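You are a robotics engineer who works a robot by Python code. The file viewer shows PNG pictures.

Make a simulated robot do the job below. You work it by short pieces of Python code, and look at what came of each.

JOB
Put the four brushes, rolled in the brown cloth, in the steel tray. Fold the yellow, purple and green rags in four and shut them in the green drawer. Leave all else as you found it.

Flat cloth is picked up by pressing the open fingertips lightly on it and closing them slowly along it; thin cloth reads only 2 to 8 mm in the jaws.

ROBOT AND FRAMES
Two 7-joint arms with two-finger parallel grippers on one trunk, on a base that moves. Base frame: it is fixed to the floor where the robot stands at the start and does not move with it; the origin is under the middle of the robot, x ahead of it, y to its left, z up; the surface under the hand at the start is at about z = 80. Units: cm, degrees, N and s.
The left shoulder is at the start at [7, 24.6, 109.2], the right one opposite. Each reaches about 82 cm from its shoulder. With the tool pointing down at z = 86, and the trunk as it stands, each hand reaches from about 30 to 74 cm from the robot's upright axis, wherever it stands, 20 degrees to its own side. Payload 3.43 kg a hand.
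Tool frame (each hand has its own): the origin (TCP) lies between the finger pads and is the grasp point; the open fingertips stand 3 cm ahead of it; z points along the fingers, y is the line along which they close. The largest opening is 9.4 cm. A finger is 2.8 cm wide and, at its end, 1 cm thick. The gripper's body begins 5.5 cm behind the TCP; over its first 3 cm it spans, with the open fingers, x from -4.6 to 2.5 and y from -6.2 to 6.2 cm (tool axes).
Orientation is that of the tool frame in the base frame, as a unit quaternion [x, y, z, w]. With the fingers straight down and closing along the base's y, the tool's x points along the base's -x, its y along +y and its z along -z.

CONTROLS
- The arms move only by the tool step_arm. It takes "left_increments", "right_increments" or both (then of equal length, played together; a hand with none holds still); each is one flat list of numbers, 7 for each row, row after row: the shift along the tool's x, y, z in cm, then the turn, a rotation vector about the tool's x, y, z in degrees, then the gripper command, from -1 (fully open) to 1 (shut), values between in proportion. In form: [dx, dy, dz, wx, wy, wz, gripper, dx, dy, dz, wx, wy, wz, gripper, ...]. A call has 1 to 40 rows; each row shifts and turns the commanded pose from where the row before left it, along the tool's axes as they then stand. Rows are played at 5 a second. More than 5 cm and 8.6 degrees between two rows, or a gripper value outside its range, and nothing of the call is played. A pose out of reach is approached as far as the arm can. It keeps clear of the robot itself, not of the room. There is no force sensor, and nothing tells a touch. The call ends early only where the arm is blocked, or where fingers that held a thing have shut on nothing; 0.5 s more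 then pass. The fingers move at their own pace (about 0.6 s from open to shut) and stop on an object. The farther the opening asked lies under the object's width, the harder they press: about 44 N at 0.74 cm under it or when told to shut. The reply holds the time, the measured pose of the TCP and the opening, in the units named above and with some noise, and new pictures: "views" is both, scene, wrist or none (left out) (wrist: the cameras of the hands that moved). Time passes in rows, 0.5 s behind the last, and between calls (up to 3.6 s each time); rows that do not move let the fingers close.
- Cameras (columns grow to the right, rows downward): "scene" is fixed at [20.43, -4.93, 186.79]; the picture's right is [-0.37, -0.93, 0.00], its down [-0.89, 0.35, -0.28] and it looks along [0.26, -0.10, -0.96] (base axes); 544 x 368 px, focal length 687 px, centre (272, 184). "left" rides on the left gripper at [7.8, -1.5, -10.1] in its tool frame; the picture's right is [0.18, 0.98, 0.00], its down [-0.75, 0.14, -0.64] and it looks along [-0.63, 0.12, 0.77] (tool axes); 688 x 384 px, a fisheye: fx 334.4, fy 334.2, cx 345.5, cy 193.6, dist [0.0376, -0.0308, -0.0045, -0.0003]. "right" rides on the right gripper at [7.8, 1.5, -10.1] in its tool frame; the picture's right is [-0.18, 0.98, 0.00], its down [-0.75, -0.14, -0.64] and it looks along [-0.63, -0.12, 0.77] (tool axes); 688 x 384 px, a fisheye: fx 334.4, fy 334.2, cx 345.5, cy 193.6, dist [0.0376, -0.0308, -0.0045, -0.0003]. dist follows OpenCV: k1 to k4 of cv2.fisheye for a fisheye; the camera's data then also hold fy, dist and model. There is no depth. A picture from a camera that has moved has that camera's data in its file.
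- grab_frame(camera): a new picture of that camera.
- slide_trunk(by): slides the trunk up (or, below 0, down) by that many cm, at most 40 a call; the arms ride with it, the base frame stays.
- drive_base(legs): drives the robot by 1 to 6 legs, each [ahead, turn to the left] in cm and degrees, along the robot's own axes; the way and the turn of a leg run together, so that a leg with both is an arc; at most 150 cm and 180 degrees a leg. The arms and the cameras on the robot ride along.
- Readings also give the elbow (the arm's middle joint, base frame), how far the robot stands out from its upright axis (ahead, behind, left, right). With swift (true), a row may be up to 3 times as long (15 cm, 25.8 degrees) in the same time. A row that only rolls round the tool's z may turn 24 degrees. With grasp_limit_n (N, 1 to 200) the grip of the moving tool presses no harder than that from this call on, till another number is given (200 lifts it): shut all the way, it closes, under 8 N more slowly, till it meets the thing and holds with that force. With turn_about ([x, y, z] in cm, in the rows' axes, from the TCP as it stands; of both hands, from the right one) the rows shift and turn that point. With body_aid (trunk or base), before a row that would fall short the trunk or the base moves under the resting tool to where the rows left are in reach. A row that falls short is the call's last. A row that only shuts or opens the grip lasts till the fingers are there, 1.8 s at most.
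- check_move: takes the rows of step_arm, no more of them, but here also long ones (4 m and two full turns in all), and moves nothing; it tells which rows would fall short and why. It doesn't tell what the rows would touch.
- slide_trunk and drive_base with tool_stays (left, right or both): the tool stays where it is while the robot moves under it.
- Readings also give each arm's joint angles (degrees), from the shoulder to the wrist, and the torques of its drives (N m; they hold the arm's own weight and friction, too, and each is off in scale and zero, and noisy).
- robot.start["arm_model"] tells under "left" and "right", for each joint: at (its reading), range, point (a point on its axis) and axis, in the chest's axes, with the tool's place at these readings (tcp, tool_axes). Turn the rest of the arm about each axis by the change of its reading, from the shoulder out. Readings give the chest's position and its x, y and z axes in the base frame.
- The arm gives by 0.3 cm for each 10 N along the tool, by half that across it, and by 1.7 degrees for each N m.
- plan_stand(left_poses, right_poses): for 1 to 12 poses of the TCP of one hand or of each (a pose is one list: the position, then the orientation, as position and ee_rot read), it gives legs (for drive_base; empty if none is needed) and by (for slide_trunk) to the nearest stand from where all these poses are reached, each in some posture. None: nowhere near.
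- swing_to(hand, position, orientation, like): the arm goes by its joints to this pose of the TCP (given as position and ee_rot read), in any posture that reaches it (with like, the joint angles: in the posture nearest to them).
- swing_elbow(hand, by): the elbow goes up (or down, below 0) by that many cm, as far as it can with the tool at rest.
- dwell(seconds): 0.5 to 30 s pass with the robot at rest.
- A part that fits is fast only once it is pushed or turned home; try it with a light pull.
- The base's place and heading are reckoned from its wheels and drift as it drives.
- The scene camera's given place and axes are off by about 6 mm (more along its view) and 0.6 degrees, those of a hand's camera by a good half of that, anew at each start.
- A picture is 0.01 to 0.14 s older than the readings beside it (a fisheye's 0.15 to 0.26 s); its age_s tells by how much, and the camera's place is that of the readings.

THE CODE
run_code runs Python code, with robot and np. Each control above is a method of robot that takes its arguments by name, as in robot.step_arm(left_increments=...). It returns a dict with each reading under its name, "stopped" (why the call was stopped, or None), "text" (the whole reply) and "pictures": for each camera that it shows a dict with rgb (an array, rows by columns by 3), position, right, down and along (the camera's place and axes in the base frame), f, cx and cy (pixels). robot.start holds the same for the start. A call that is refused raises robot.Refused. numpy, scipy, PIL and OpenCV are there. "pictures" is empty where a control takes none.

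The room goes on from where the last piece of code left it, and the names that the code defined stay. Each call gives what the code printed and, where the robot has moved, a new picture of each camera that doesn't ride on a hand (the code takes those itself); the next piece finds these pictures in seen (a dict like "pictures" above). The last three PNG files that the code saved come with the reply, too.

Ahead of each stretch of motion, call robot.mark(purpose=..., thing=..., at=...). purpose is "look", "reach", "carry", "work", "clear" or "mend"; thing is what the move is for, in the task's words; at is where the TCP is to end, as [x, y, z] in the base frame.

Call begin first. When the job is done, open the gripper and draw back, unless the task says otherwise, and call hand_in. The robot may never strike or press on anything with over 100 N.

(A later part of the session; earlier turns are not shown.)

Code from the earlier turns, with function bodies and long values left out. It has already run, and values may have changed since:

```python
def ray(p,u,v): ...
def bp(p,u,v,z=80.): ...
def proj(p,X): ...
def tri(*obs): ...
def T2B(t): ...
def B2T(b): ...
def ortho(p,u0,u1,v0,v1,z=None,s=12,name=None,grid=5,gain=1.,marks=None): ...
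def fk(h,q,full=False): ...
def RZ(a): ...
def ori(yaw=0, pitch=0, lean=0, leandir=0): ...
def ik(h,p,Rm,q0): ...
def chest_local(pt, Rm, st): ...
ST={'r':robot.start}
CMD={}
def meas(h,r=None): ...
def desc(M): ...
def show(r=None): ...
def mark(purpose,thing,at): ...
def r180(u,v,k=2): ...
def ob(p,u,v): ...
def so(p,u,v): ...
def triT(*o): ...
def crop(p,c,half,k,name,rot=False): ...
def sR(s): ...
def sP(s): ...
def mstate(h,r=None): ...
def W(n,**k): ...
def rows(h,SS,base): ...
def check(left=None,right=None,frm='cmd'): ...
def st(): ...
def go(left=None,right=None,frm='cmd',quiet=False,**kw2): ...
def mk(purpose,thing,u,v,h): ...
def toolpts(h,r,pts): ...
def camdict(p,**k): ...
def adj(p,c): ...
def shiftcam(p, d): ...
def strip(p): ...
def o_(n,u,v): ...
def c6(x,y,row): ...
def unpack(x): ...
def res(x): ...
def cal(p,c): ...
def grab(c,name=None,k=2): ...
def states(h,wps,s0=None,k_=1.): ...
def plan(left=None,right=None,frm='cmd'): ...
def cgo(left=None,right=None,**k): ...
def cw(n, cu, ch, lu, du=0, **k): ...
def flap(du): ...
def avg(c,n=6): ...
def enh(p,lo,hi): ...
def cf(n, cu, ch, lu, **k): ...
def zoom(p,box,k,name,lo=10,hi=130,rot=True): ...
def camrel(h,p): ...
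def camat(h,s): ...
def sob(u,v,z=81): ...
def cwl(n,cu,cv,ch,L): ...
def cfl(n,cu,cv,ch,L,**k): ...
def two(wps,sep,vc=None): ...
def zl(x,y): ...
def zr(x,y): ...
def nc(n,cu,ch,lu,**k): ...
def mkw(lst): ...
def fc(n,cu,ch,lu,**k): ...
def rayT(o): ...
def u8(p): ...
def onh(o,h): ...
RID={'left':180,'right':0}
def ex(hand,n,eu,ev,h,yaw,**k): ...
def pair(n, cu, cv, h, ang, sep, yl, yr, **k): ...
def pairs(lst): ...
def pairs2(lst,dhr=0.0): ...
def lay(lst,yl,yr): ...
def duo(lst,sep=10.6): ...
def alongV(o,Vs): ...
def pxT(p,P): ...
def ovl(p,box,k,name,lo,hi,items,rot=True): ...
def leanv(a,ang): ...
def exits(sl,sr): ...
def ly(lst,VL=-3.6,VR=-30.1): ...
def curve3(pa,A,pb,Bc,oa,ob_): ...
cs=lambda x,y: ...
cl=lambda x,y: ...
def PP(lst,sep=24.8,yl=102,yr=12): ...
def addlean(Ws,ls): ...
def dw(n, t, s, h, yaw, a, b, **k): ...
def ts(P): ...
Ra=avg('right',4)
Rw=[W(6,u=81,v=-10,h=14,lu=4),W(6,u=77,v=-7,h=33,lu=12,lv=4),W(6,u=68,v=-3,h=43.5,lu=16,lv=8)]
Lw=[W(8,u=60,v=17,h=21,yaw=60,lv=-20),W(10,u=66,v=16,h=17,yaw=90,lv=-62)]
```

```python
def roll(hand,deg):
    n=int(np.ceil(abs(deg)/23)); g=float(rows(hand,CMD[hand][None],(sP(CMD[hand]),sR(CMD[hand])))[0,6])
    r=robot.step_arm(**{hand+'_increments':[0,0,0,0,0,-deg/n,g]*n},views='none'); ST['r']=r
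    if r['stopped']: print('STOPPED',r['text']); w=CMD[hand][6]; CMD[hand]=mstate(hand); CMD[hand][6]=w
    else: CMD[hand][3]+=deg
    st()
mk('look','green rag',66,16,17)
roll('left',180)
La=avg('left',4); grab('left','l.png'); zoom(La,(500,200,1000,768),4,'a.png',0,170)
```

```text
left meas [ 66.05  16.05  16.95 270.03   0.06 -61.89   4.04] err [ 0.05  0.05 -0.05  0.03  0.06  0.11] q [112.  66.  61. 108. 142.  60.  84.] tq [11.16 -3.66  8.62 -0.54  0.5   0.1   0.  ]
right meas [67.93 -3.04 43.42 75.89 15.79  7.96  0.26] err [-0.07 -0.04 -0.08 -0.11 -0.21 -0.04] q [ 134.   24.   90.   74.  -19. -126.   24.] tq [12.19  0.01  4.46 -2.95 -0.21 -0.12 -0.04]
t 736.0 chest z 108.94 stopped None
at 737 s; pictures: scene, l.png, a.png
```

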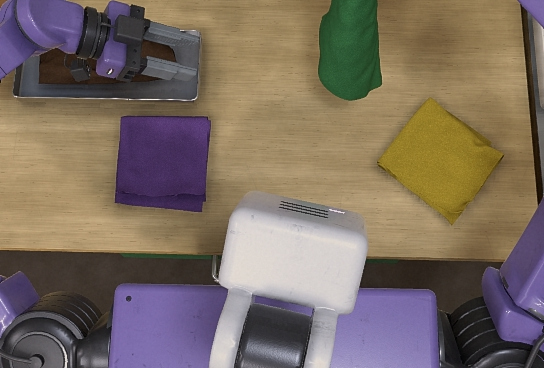

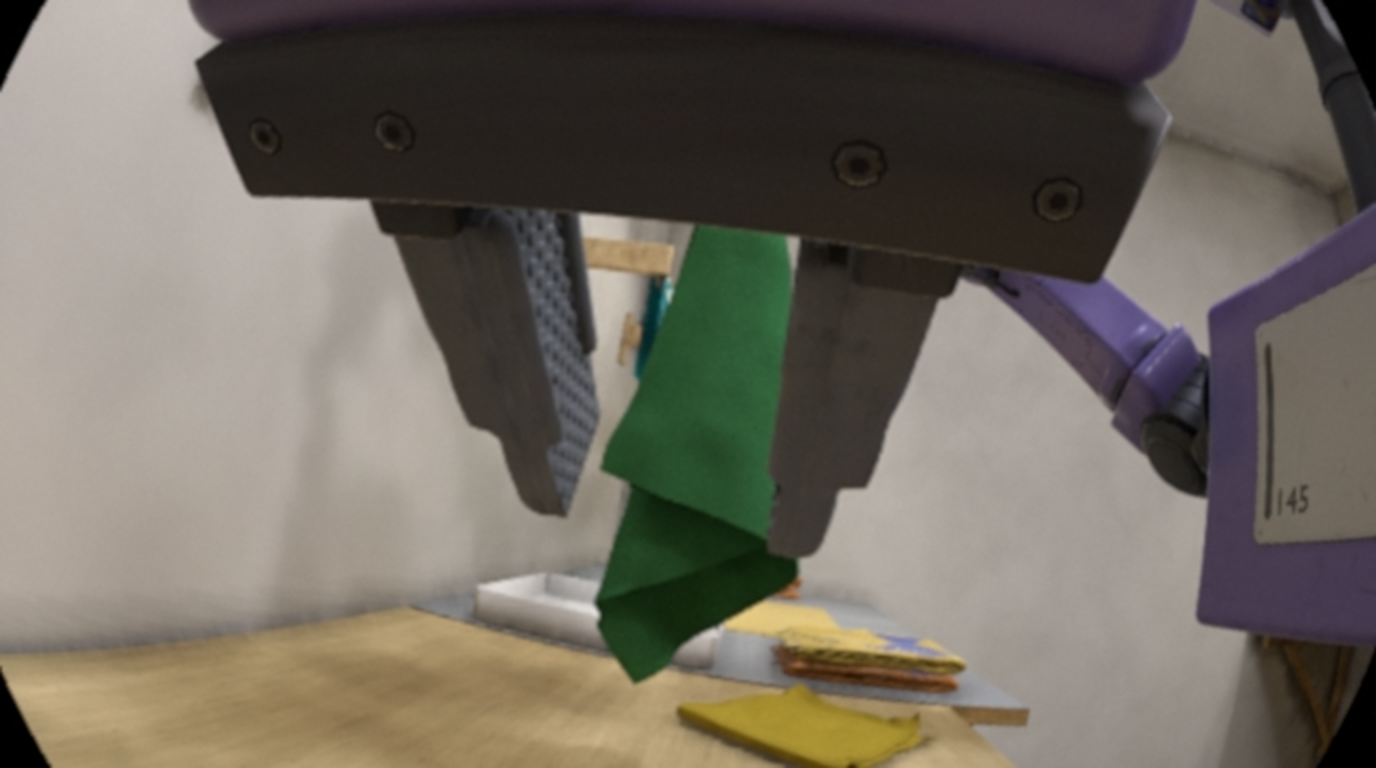

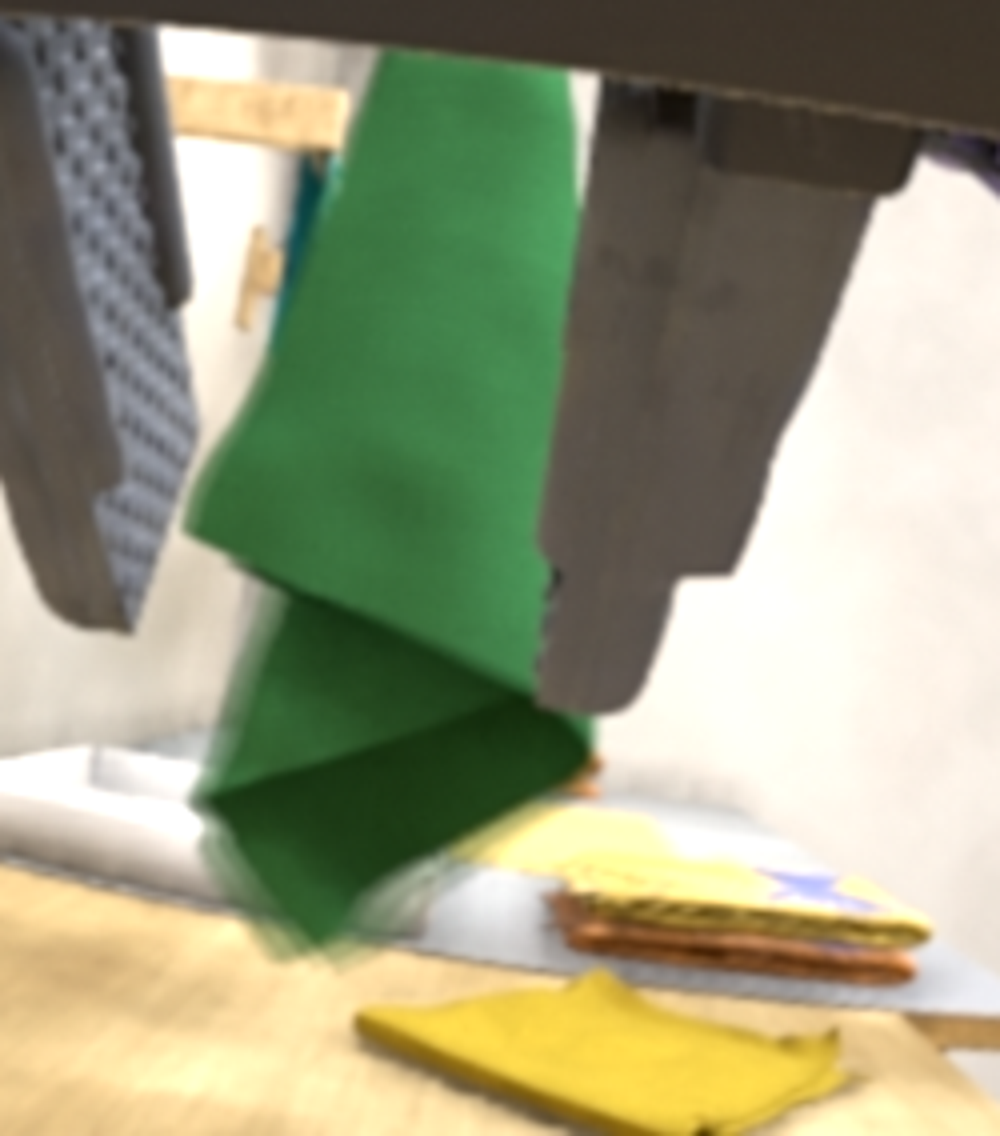

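```python
La=avg('left',6); Sa=avg('scene',4); Ra=avg('right',4)
zoom(La,(540,220,860,720),5,'a.png',0,150)
print('corner',alongV(ob(La,602,467),[3,1,-1,-3,-5]))
print('tip',alongV(ob(La,637,682),[1,-1,-3,-5,-7]))
print('right low',alongV(ob(La,798,570),[1,-1,-3,-5,-7]))
print('left low',alongV(ob(La,597,600),[1,-1,-3,-5,-7]))
Vs=[3,1,-1,-3,-5]
it=[(P,'red',str(V)) for P,V in zip(alongV(ob(La,602,467),Vs),Vs)]+[(P,'cyan',str(V)) for P,V in zip(alongV(ob(La,637,682),Vs),Vs)]+[(P,'yellow',str(V)) for P,V in zip(alongV(ob(La,798,570),Vs),Vs)]
ovl(Sa,(540,0,860,240),7,'b.png',0,150,it,rot=False); ovl(Ra,(480,480,880,768),6,'c.png',0,170,it)
```

```text
corner [array([70.7,  3. , 97.6]), array([71.2,  1. , 97.7]), array([71.6, -1. , 97.8]), array([72.1, -3. , 97.9]), array([72.5, -5. , 98. ])]
tip [array([68. ,  1. , 88.3]), array([68.2, -1. , 87.8]), array([68.5, -3. , 87.3]), array([68.7, -5. , 86.7]), array([68.9, -7. , 86.2])]
right low [array([61.8,  1. , 94.5]), array([61.6, -1. , 94.4]), array([61.4, -3. , 94.3]), array([61.3, -5. , 94.2]), array([61.1, -7. , 94. ])]
left low [array([70.4,  1. , 91.7]), array([70.8, -1. , 91.4]), array([71.2, -3. , 91.1]), array([71.6, -5. , 90.8]), array([72. , -7. , 90.5])]
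at 737 s; pictures: a.png, b.png, c.png
```

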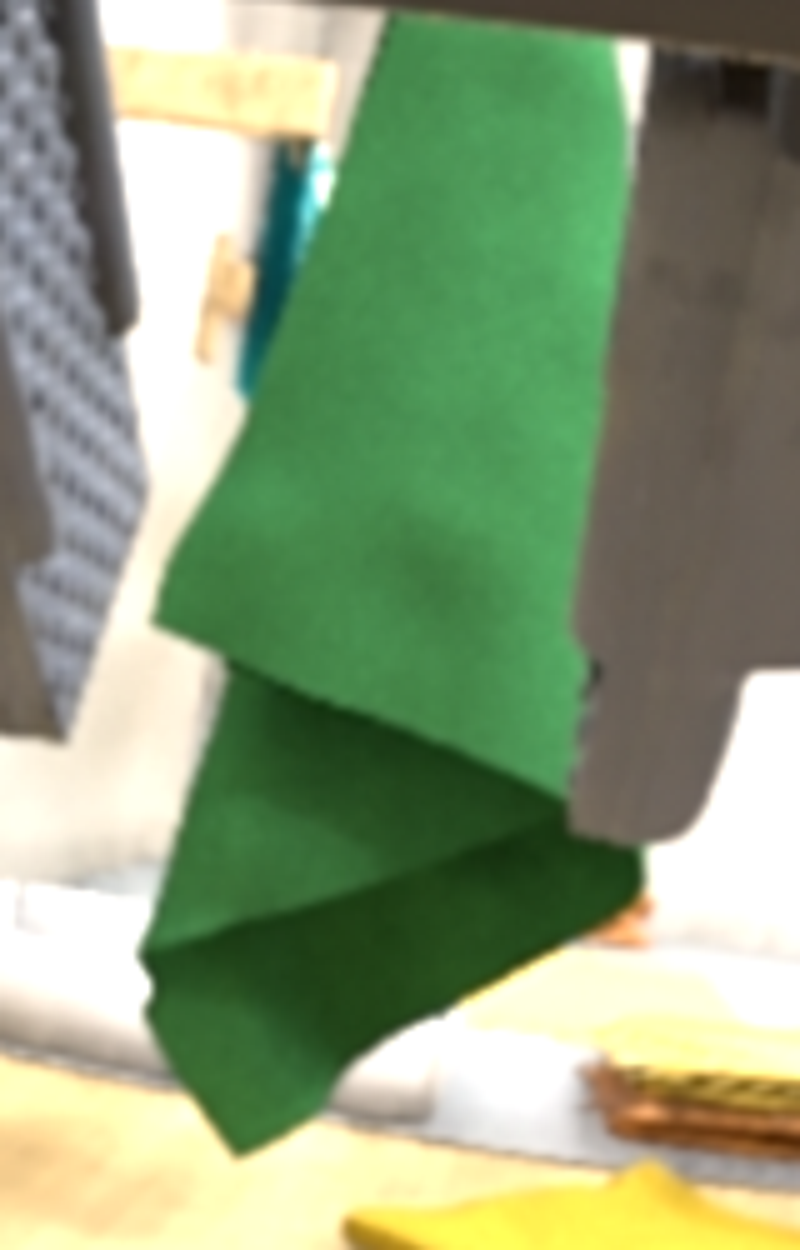

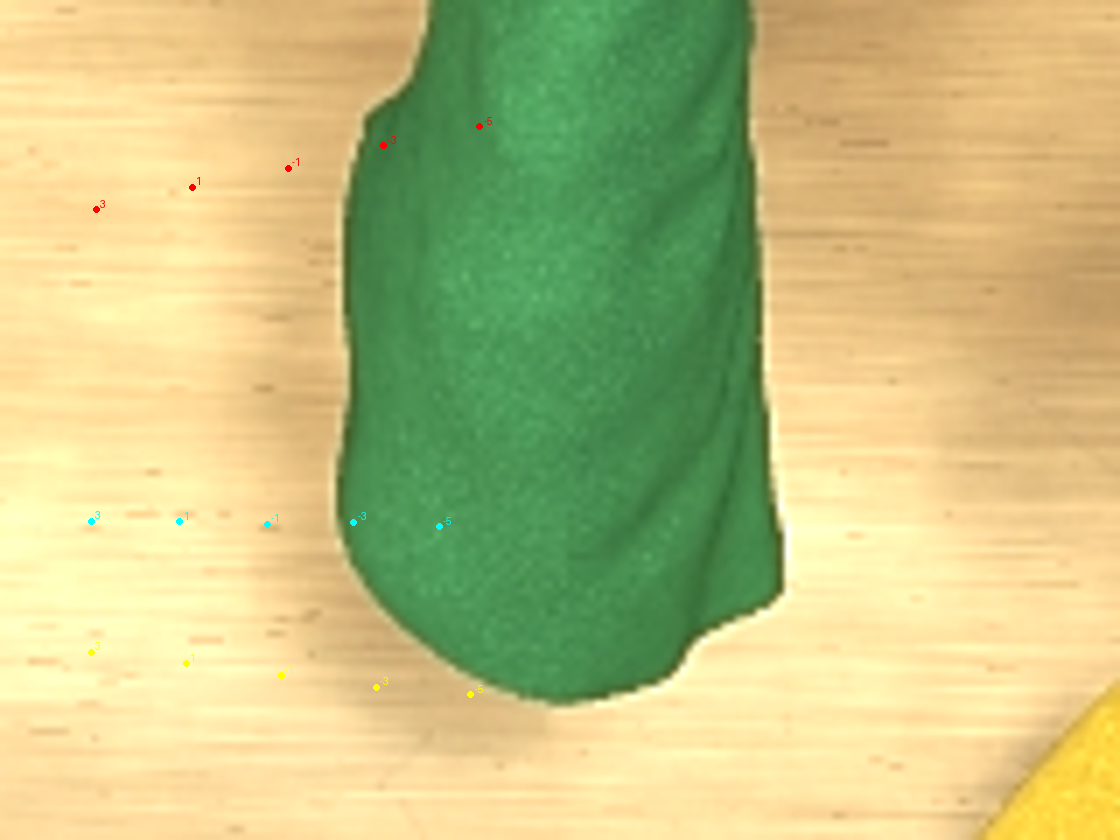

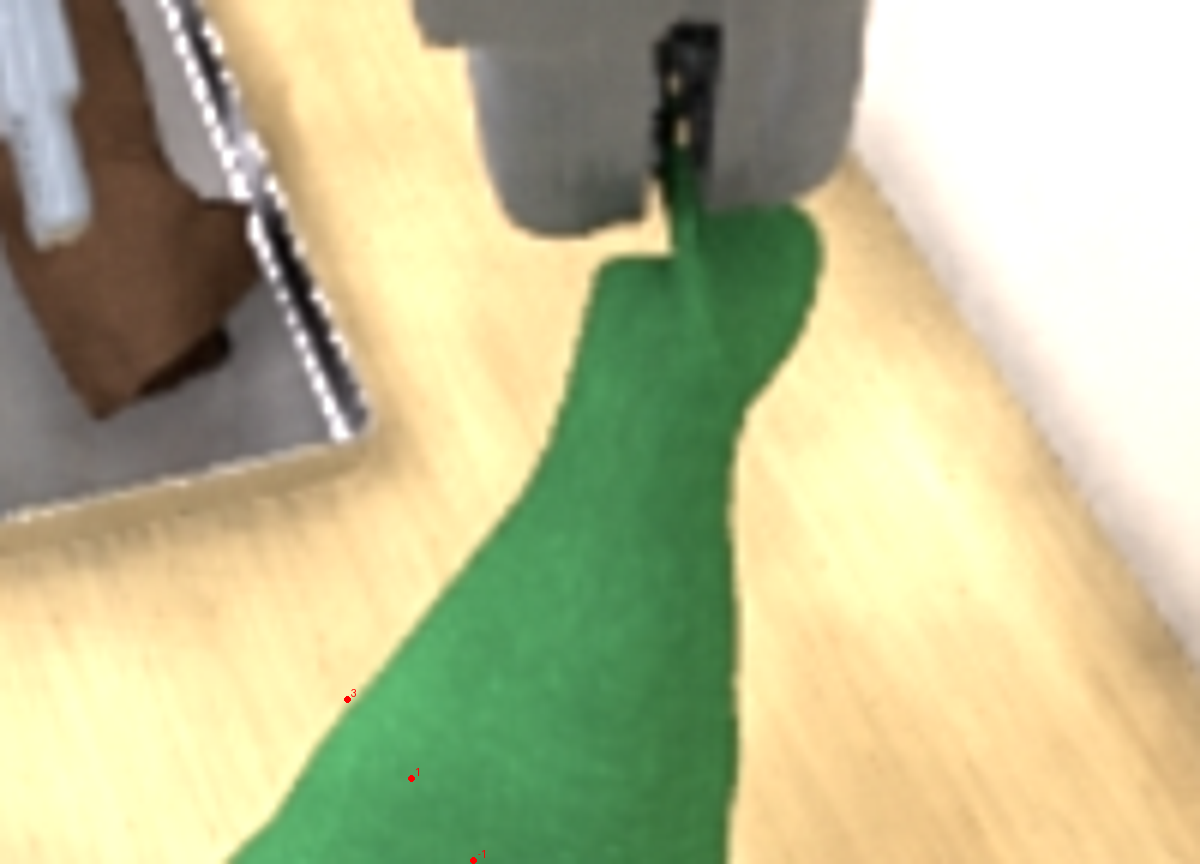

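```python
check(left=[W(8,u=64.5,v=9,h=18.5,lv=-78),W(5,u=65,v=-2,h=19)])
mk('reach','green rag',64.5,9,18.5)
cgo([W(14,u=64.5,v=9,h=18.5,lv=-76)],[ex('right',14,67,-4,43.5,176,lu=15,lv=7)])
robot.dwell(seconds=1)
```

```text
check: every row is in reach
check: every row is in reach
left meas [ 64.56   9.03  18.43 269.7   -0.14 -75.9    4.04] err [ 0.06  0.03 -0.07 -0.3  -0.14  0.1 ] q [ 90.  64.  82. 112. 152.  49.  81.] tq [10.63 -0.15  8.95  0.21  0.6   0.12 -0.02]
right meas [ 65.55  -3.91  43.46 176.12  14.79   7.12   0.26] err [-0.05 -0.01 -0.04  0.12 -0.21  0.12] q [ 126.   25.  104.   79.  -16. -141.  -60.] tq [12.75 -0.7   4.63 -2.24 -0.12 -0.32 -0.06]
t 741.0 chest z 108.91 stopped None
at 742 s; pictures: scene
```

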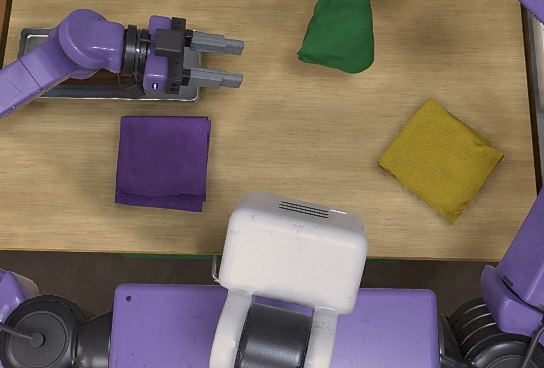

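```python
La=avg('left',6); Sa=avg('scene',4); L_g1=La
zoom(La,(450,220,950,768),4,'a.png',0,150); zoom(Sa,(460,0,860,300),6,'b.png',0,150,rot=False)
```

```text
at 743 s; pictures: a.png, b.png
```

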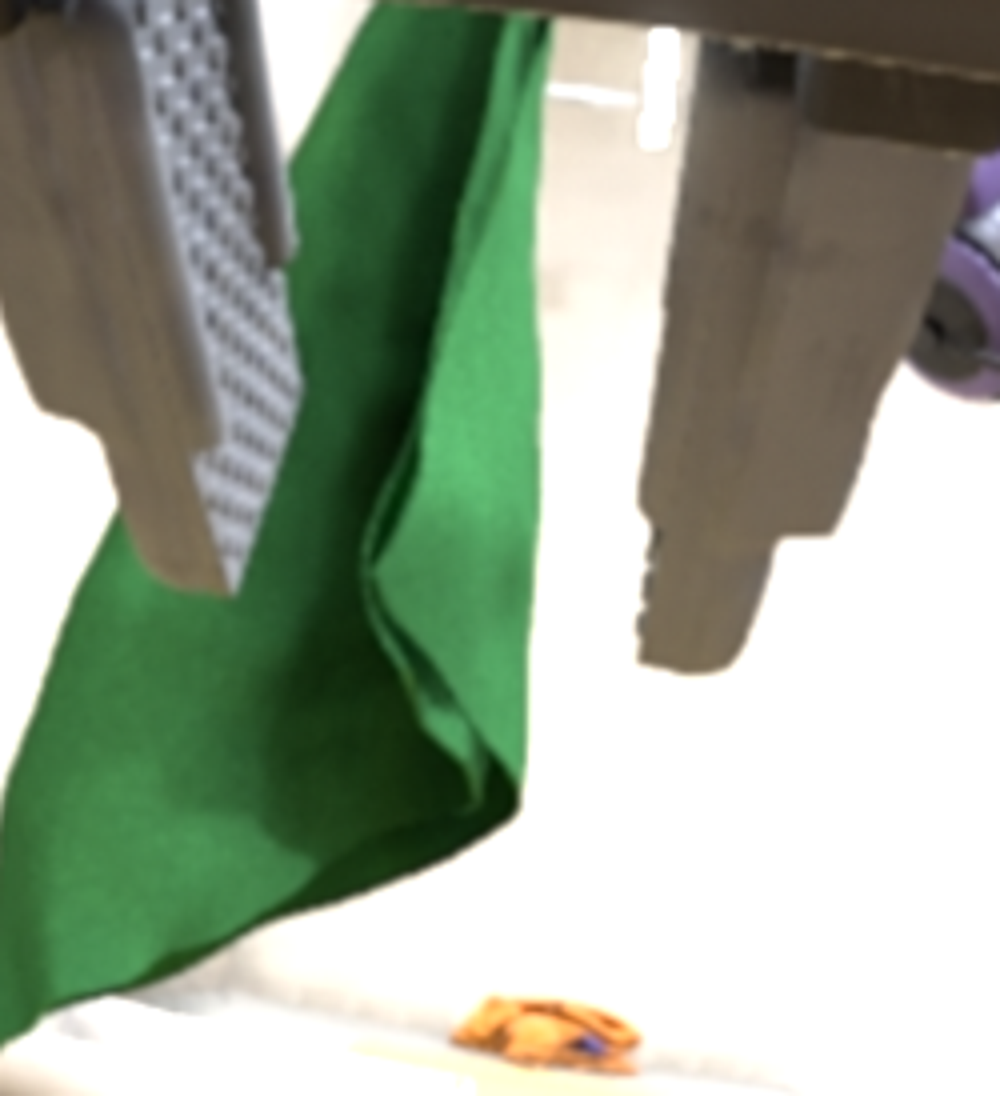

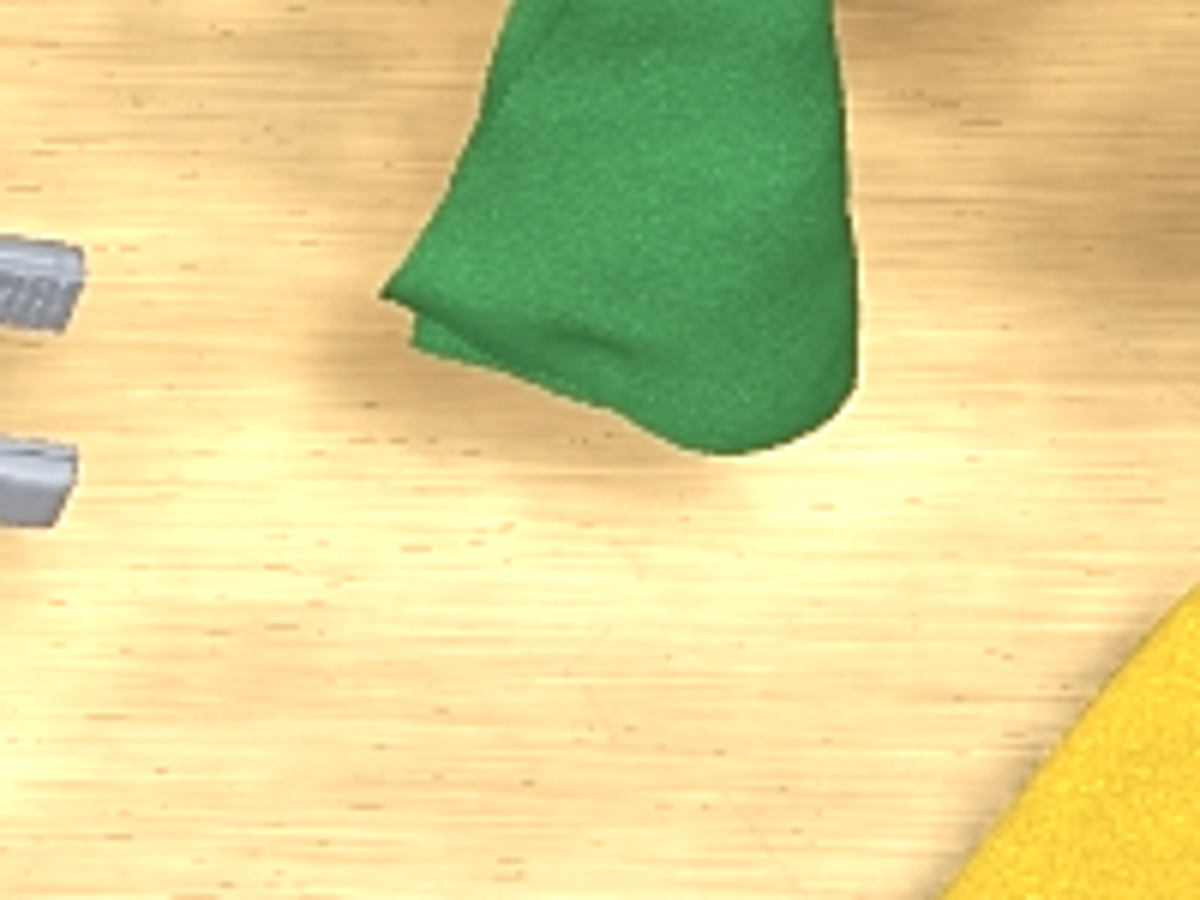

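```python
La=avg('left',10); Sa=avg('scene',6); L_g1=La
zoom(La,(590,400,730,640),10,'a.png',0,130); zoom(Sa,(570,60,690,160),20,'b.png',0,130,rot=False)
print('outer',triT(ob(La,636,506),so(Sa,586.7,98.3)))
print('second',[onh(so(Sa,597,115),h) for h in (7,10,14,17)])
it=[(onh(so(Sa,597,115),h),'red',str(h)) for h in (7,10,14,17)]
ovl(La,(300,300,800,768),4,'c.png',0,150,it)
```

```text
outer (array([66.55,  1.58, 99.55]), [0.01, 0.01])
second [array([71.6,  0.5, 87. ]), array([70.1,  0.6, 90. ]), array([68.1,  0.7, 94. ]), array([66.6,  0.8, 97. ])]
at 743 s; pictures: a.png, b.png, c.png
```

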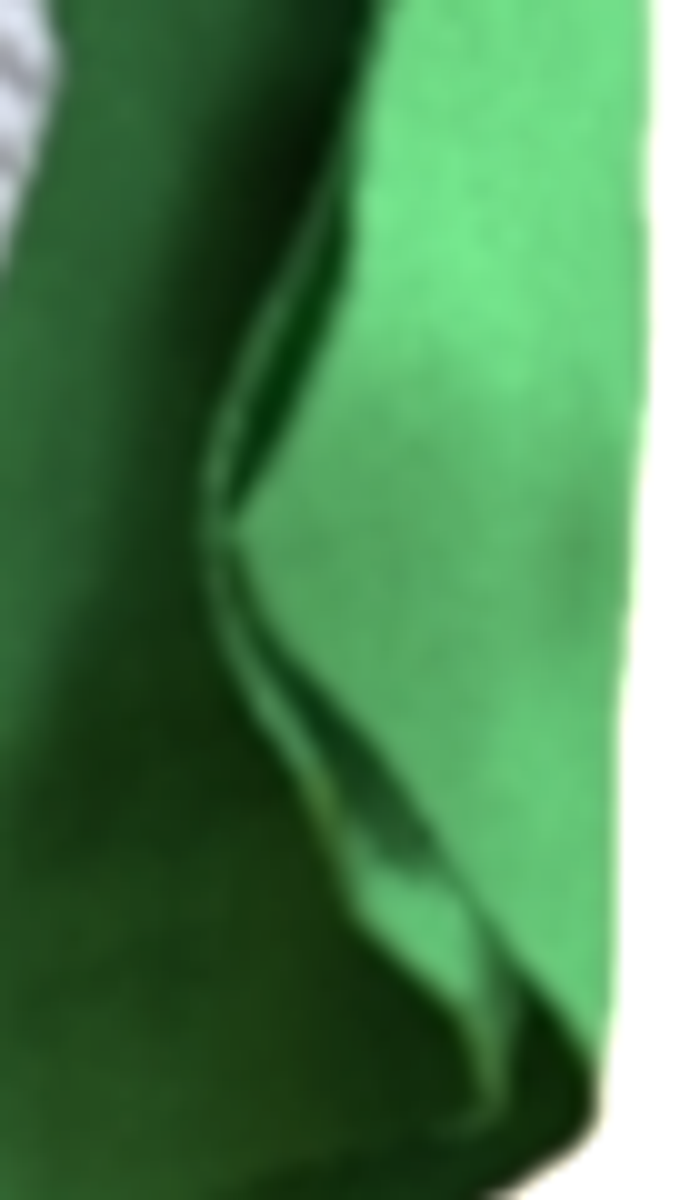

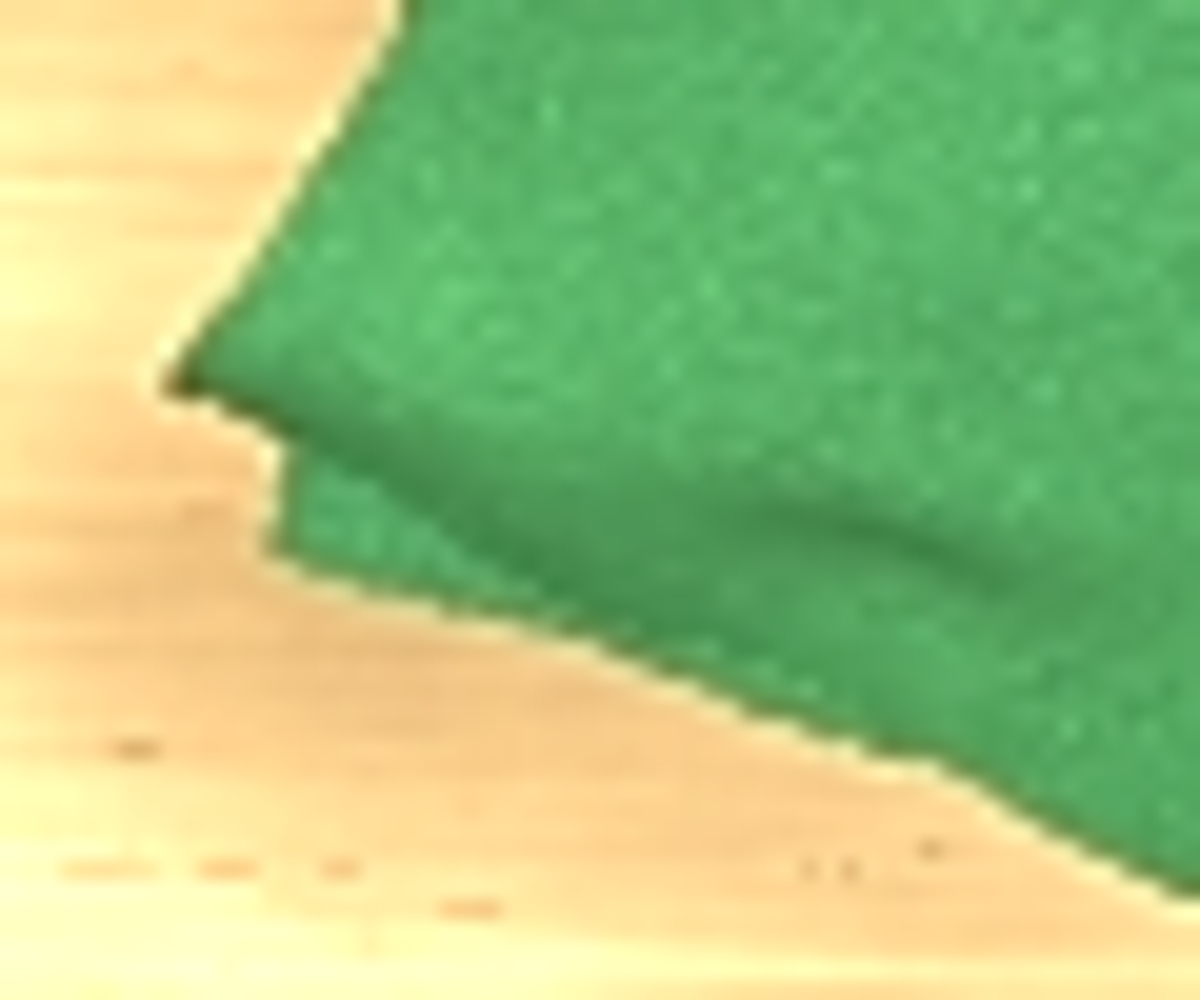

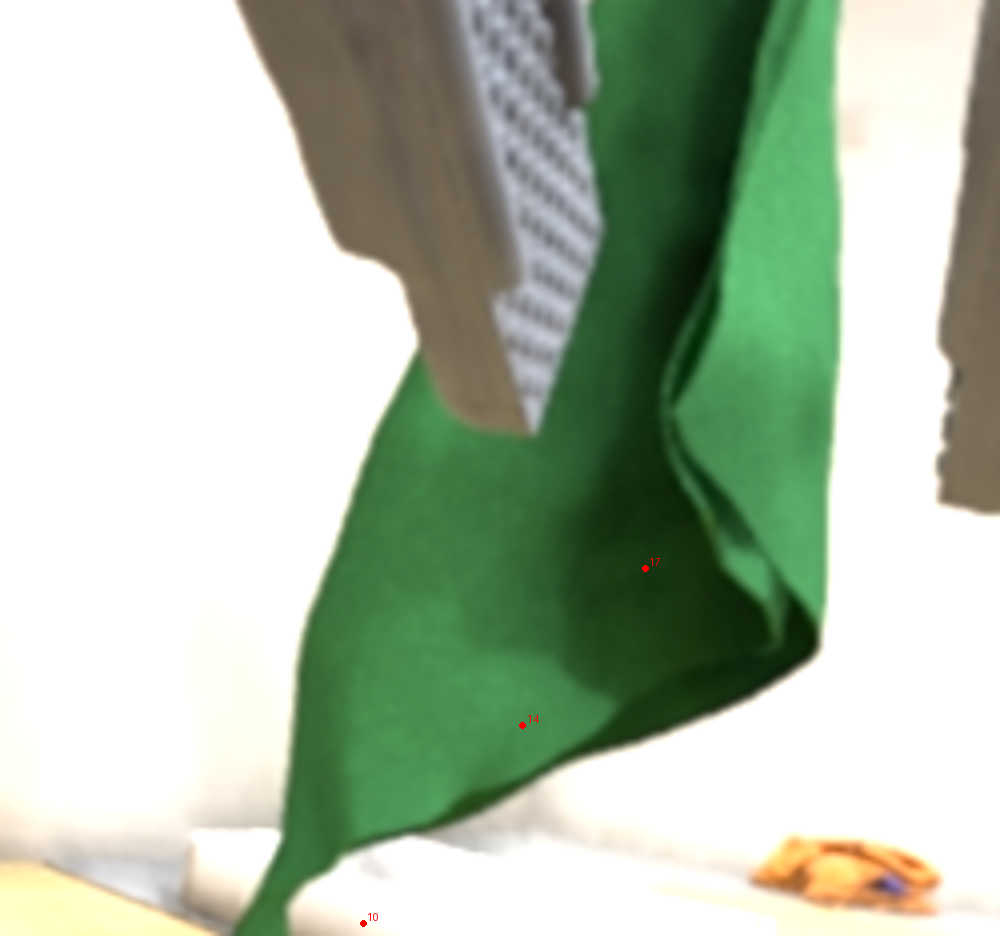

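```python
mk('reach','green rag',66.2,-0.5,19.8)
cgo([W(6,u=66.9,v=3.0,h=20.4,yaw=260,w=3.0,**leanv(76,260))])
La=avg('left',6); L_g2=La; Sa=avg('scene',4)
zoom(La,(500,220,950,768),4,'a.png',0,150); zoom(Sa,(500,20,740,200),10,'b.png',0,150,rot=False)
```

```text
check: every row is in reach
left meas [ 66.97   3.01  20.33 259.92 -13.28 -74.88   2.94] err [ 0.07  0.01 -0.07 -0.08 -0.08 -0.03] q [ 88.  47.  88.  96. 147.  60.  81.] tq [12.97  0.66  9.62  0.54  0.52 -0.02  0.01]
right meas [ 65.55  -3.9   43.45 176.12  14.69   6.99   0.26] err [-0.05 -0.   -0.05  0.12 -0.31 -0.01] q [ 126.   25.  104.   78.  -16. -141.  -60.] tq [12.14  0.09  4.8  -1.93 -0.18 -0.21 -0.04]
t 745.0 chest z 108.86 stopped None
at 745 s; pictures: scene, a.png, b.png
```

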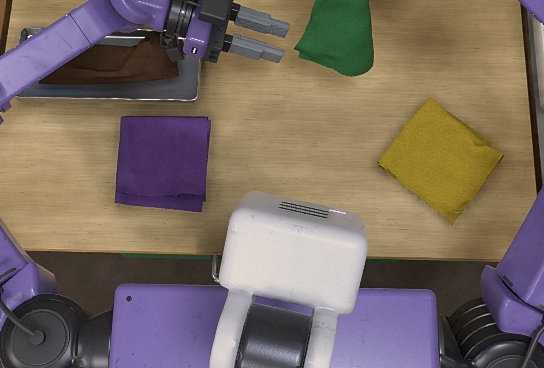

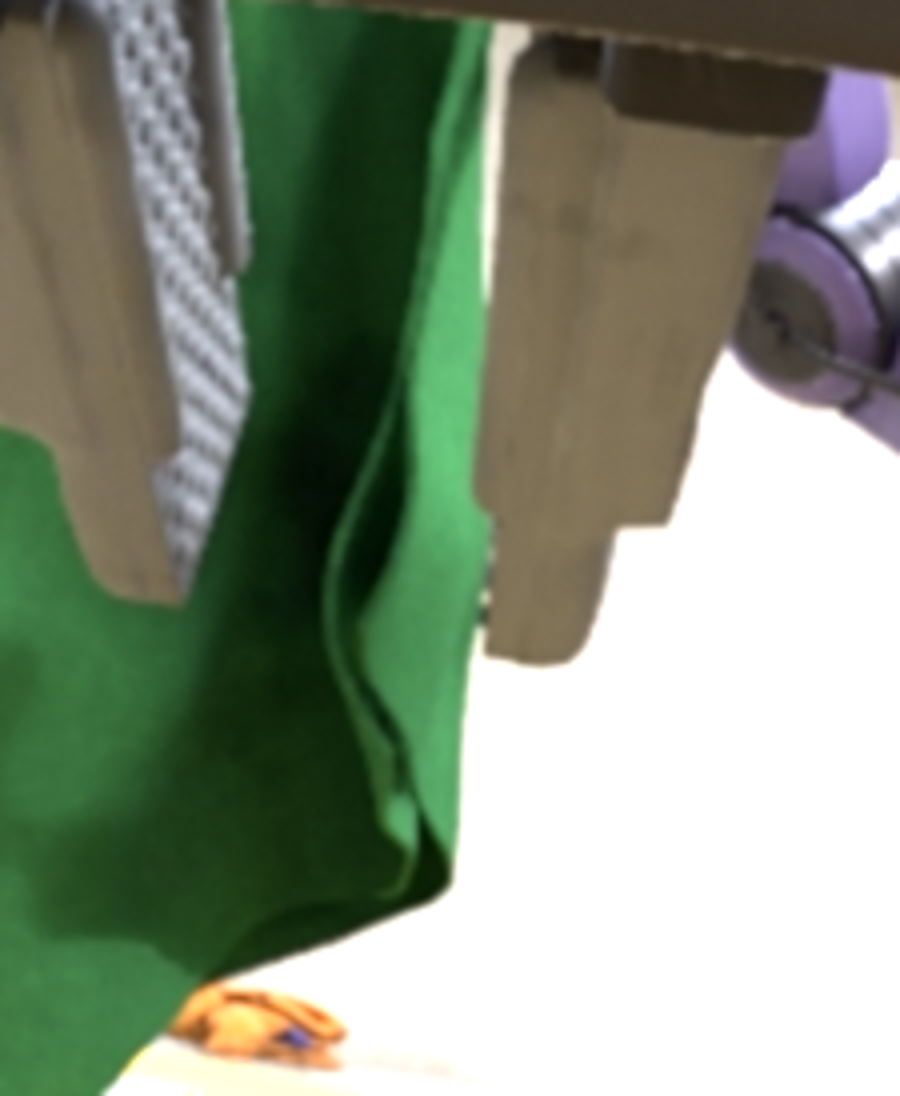

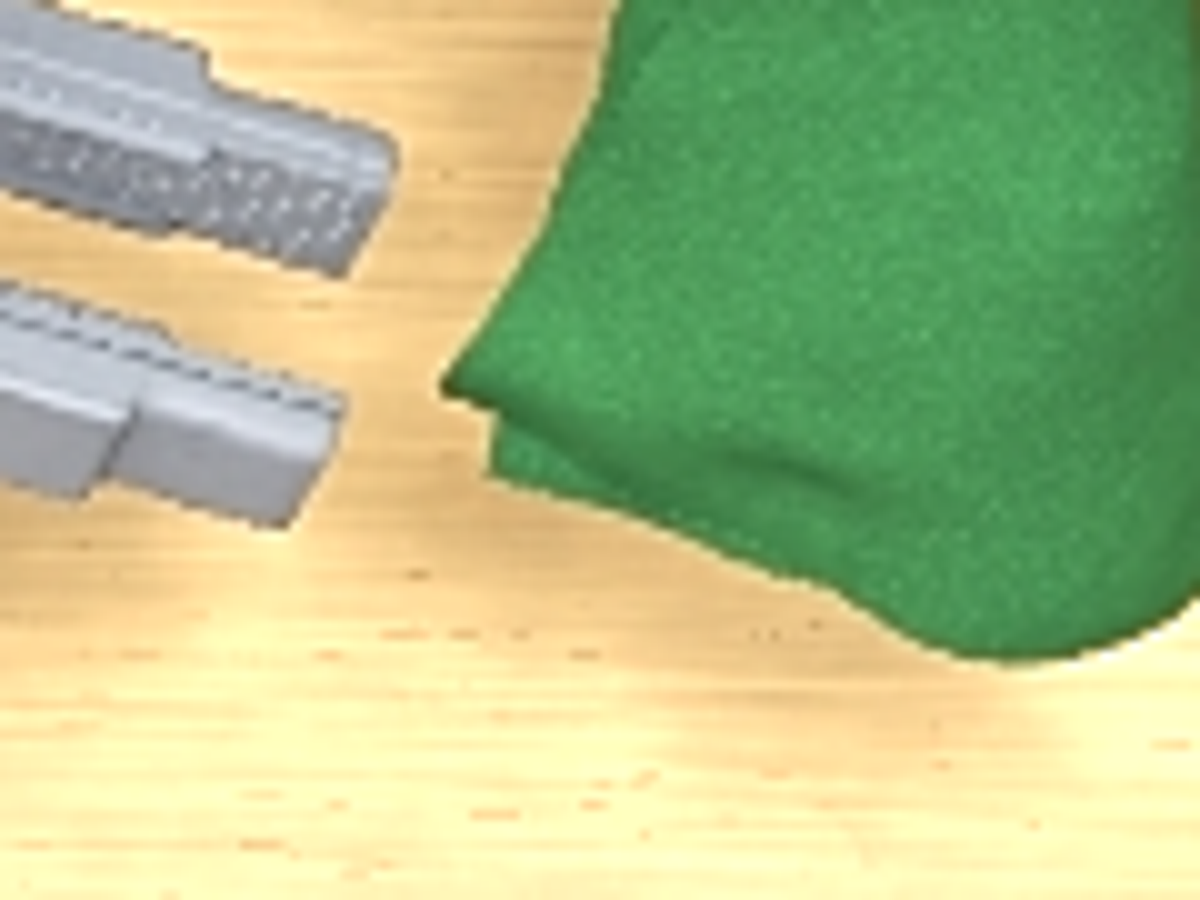

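```python
p,M=meas('left')
def show(n,X): print(n,np.round(X[0],1),X[1],'tool',np.round(M.T@(X[0]-p),1))
show('outer',triT(ob(L_g1,636,506),ob(L_g2,679,535)))
show('outer/s',triT(so(Sa,588,96.5),ob(L_g2,679,535)))
show('spot',triT(ob(L_g1,652,558),ob(L_g2,692.5,605)))
show('kink',triT(ob(L_g1,661,583),ob(L_g2,691,632)))
show('bulge',triT(ob(L_g1,630,506),ob(L_g2,662,520)))
L_g2=avg('left',10); zoom(L_g2,(630,400,750,690),8,'a.png',0,110)
curve3(L_g1,[(655,432),(643,460),(633,490),(631,515),(638,540),(652,560),(661,583)],L_g2,[(700,412),(686,450),(671,480),(662,515),(668,555),(682,590),(692,632),(708,650)],ob,ob);
```

```text
outer [66.6  1.5 99.5] [0.07, 0.07] tool [ 0.4 -0.1  4.7]
outer/s [66.7  1.5 99.5] [0.09, 0.09] tool [ 0.5 -0.1  4.7]
spot [65.8  0.5 98. ] [0.07, 0.07] tool [ 1.6 -0.7  6.1]
kink [65.5 -1.1 97.5] [0.06, 0.06] tool [ 1.7 -0.7  7.9]
bulge [67.   0.2 99.9] [0.07, 0.07] tool [-0.3  0.5  5.7]
[ 66.6   0.7 102.6] 0.0 6
[ 66.8   0.5 101.5] 0.01 25
[ 67.    0.2 100.5] 0.01 46
[66.9  0.4 99.5] 0.0 62
[66.4  0.7 98.6] 0.0 80
[66.  -0.8 98.2] 0.01 91
[65.6 -1.5 97.6] 0.0 105
at 745 s; pictures: a.png
```

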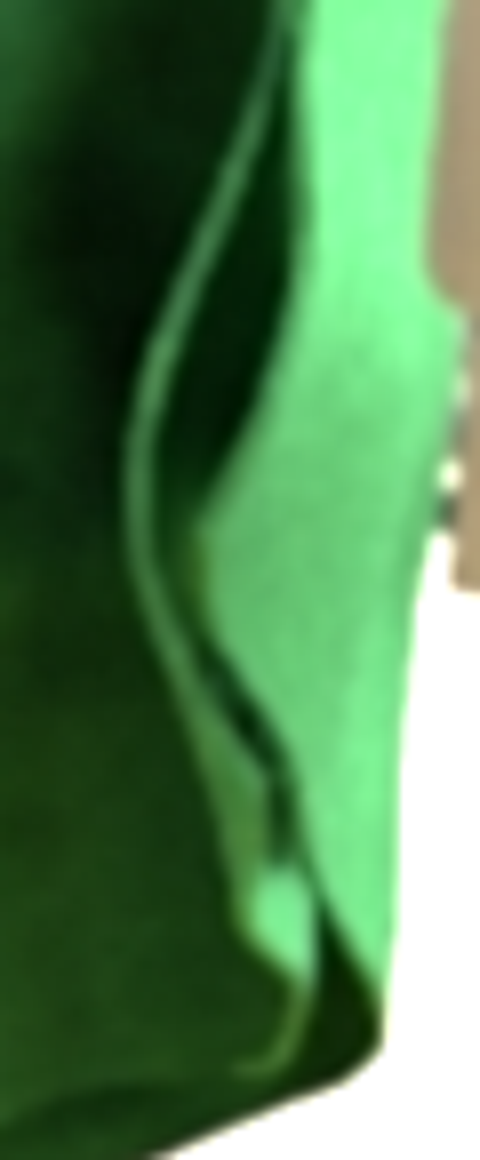

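```python
def tw(hand,n,dx,dy,dz,**k):
    s=CMD[hand]; d=sR(s)@np.array([dx,dy,dz]); return W(n,u=s[0]+d[0],v=s[1]+d[1],h=s[2]+d[2],**k)
cgo([tw('left',5,-0.4,-0.7,2.3,w=2.0)])
La=avg('left',6); L_g3=La; Sa=avg('scene',6)
zoom(La,(560,380,820,700),7,'a.png',0,130); zoom(Sa,(530,40,690,160),16,'b.png',0,150,rot=False)
```

```text
check: every row is in reach
left meas [ 65.87   0.85  20.18 259.92 -13.28 -74.88   1.97] err [ 0.06  0.02 -0.06 -0.08 -0.08 -0.03] q [ 85.  46.  90.  99. 145.  56.  84.] tq [12.94  0.17  9.6   0.56  0.51 -0.03  0.01]
right meas [ 65.56  -3.91  43.45 176.12  14.69   6.99   0.26] err [-0.05 -0.01 -0.05  0.12 -0.31 -0.01] q [ 125.   26.  104.   79.  -16. -141.  -60.] tq [12.05  0.04  4.91 -1.75 -0.28 -0.11 -0.05]
t 746.8 chest z 109.13 stopped None
at 747 s; pictures: scene, a.png, b.png
```

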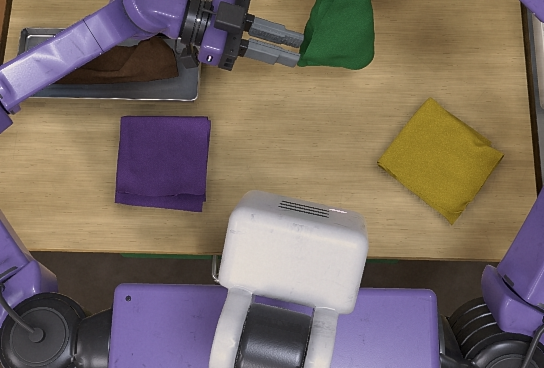

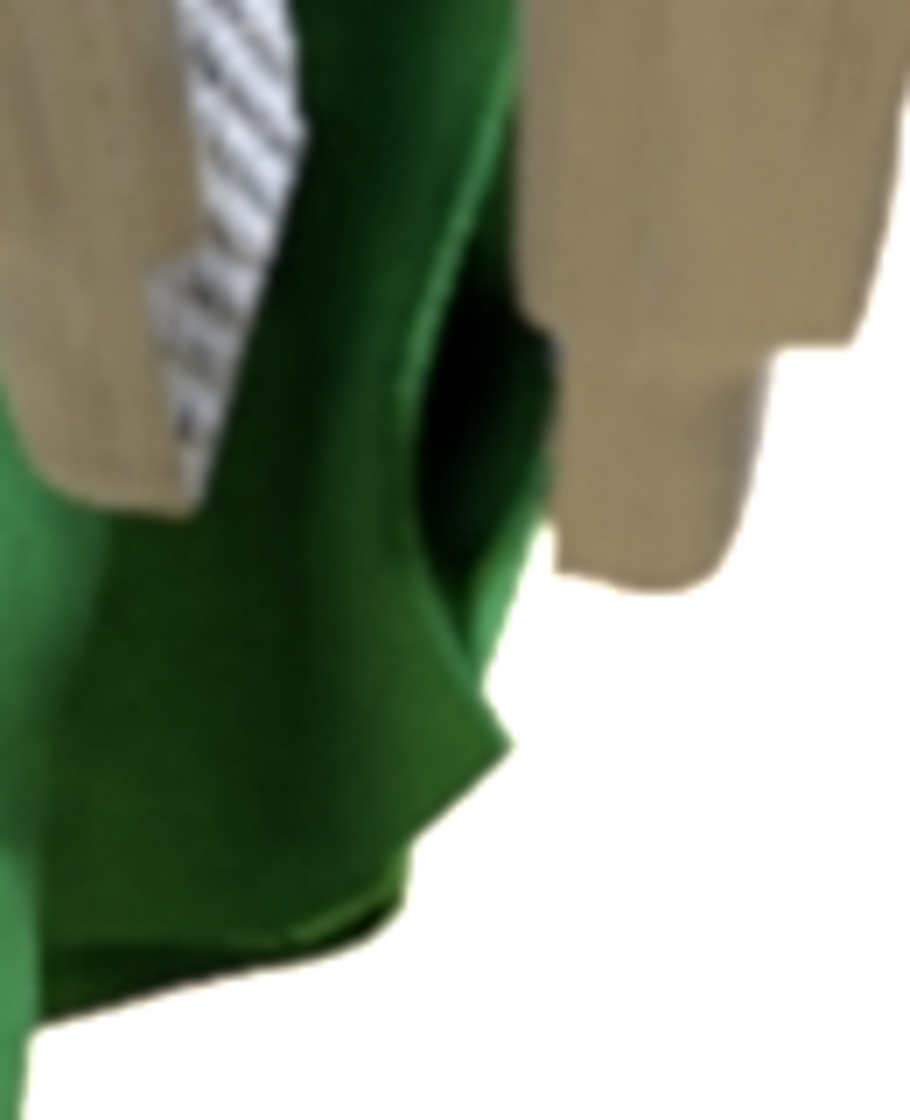

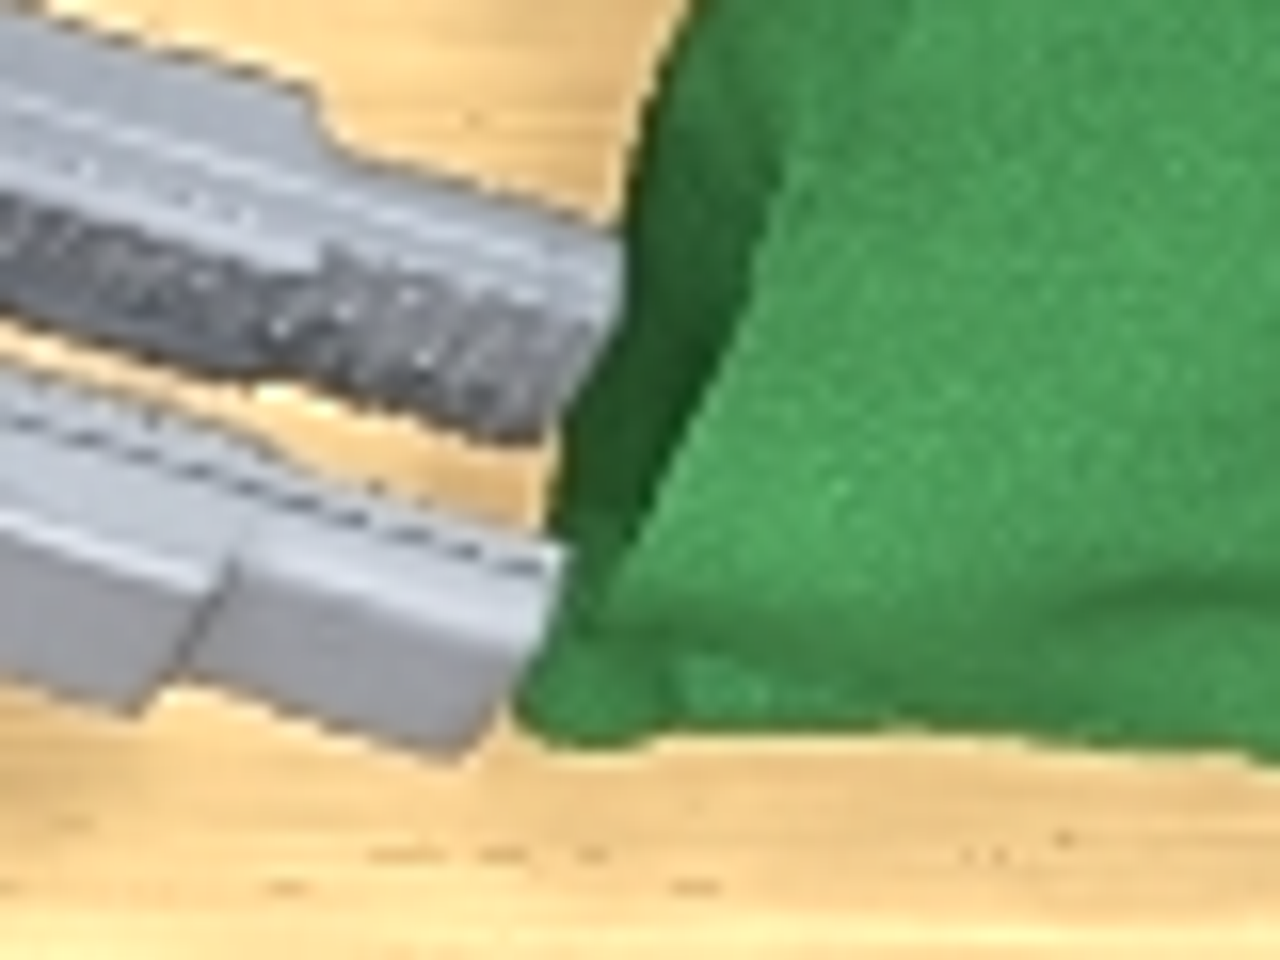

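```python
La=avg('left',8); L_g3=La; Sa=avg('scene',8)
zoom(La,(500,250,860,768),4,'a.png',0,130); zoom(Sa,(530,0,780,180),10,'b.png',0,150,rot=False)
```

```text
at 747 s; pictures: a.png, b.png
```

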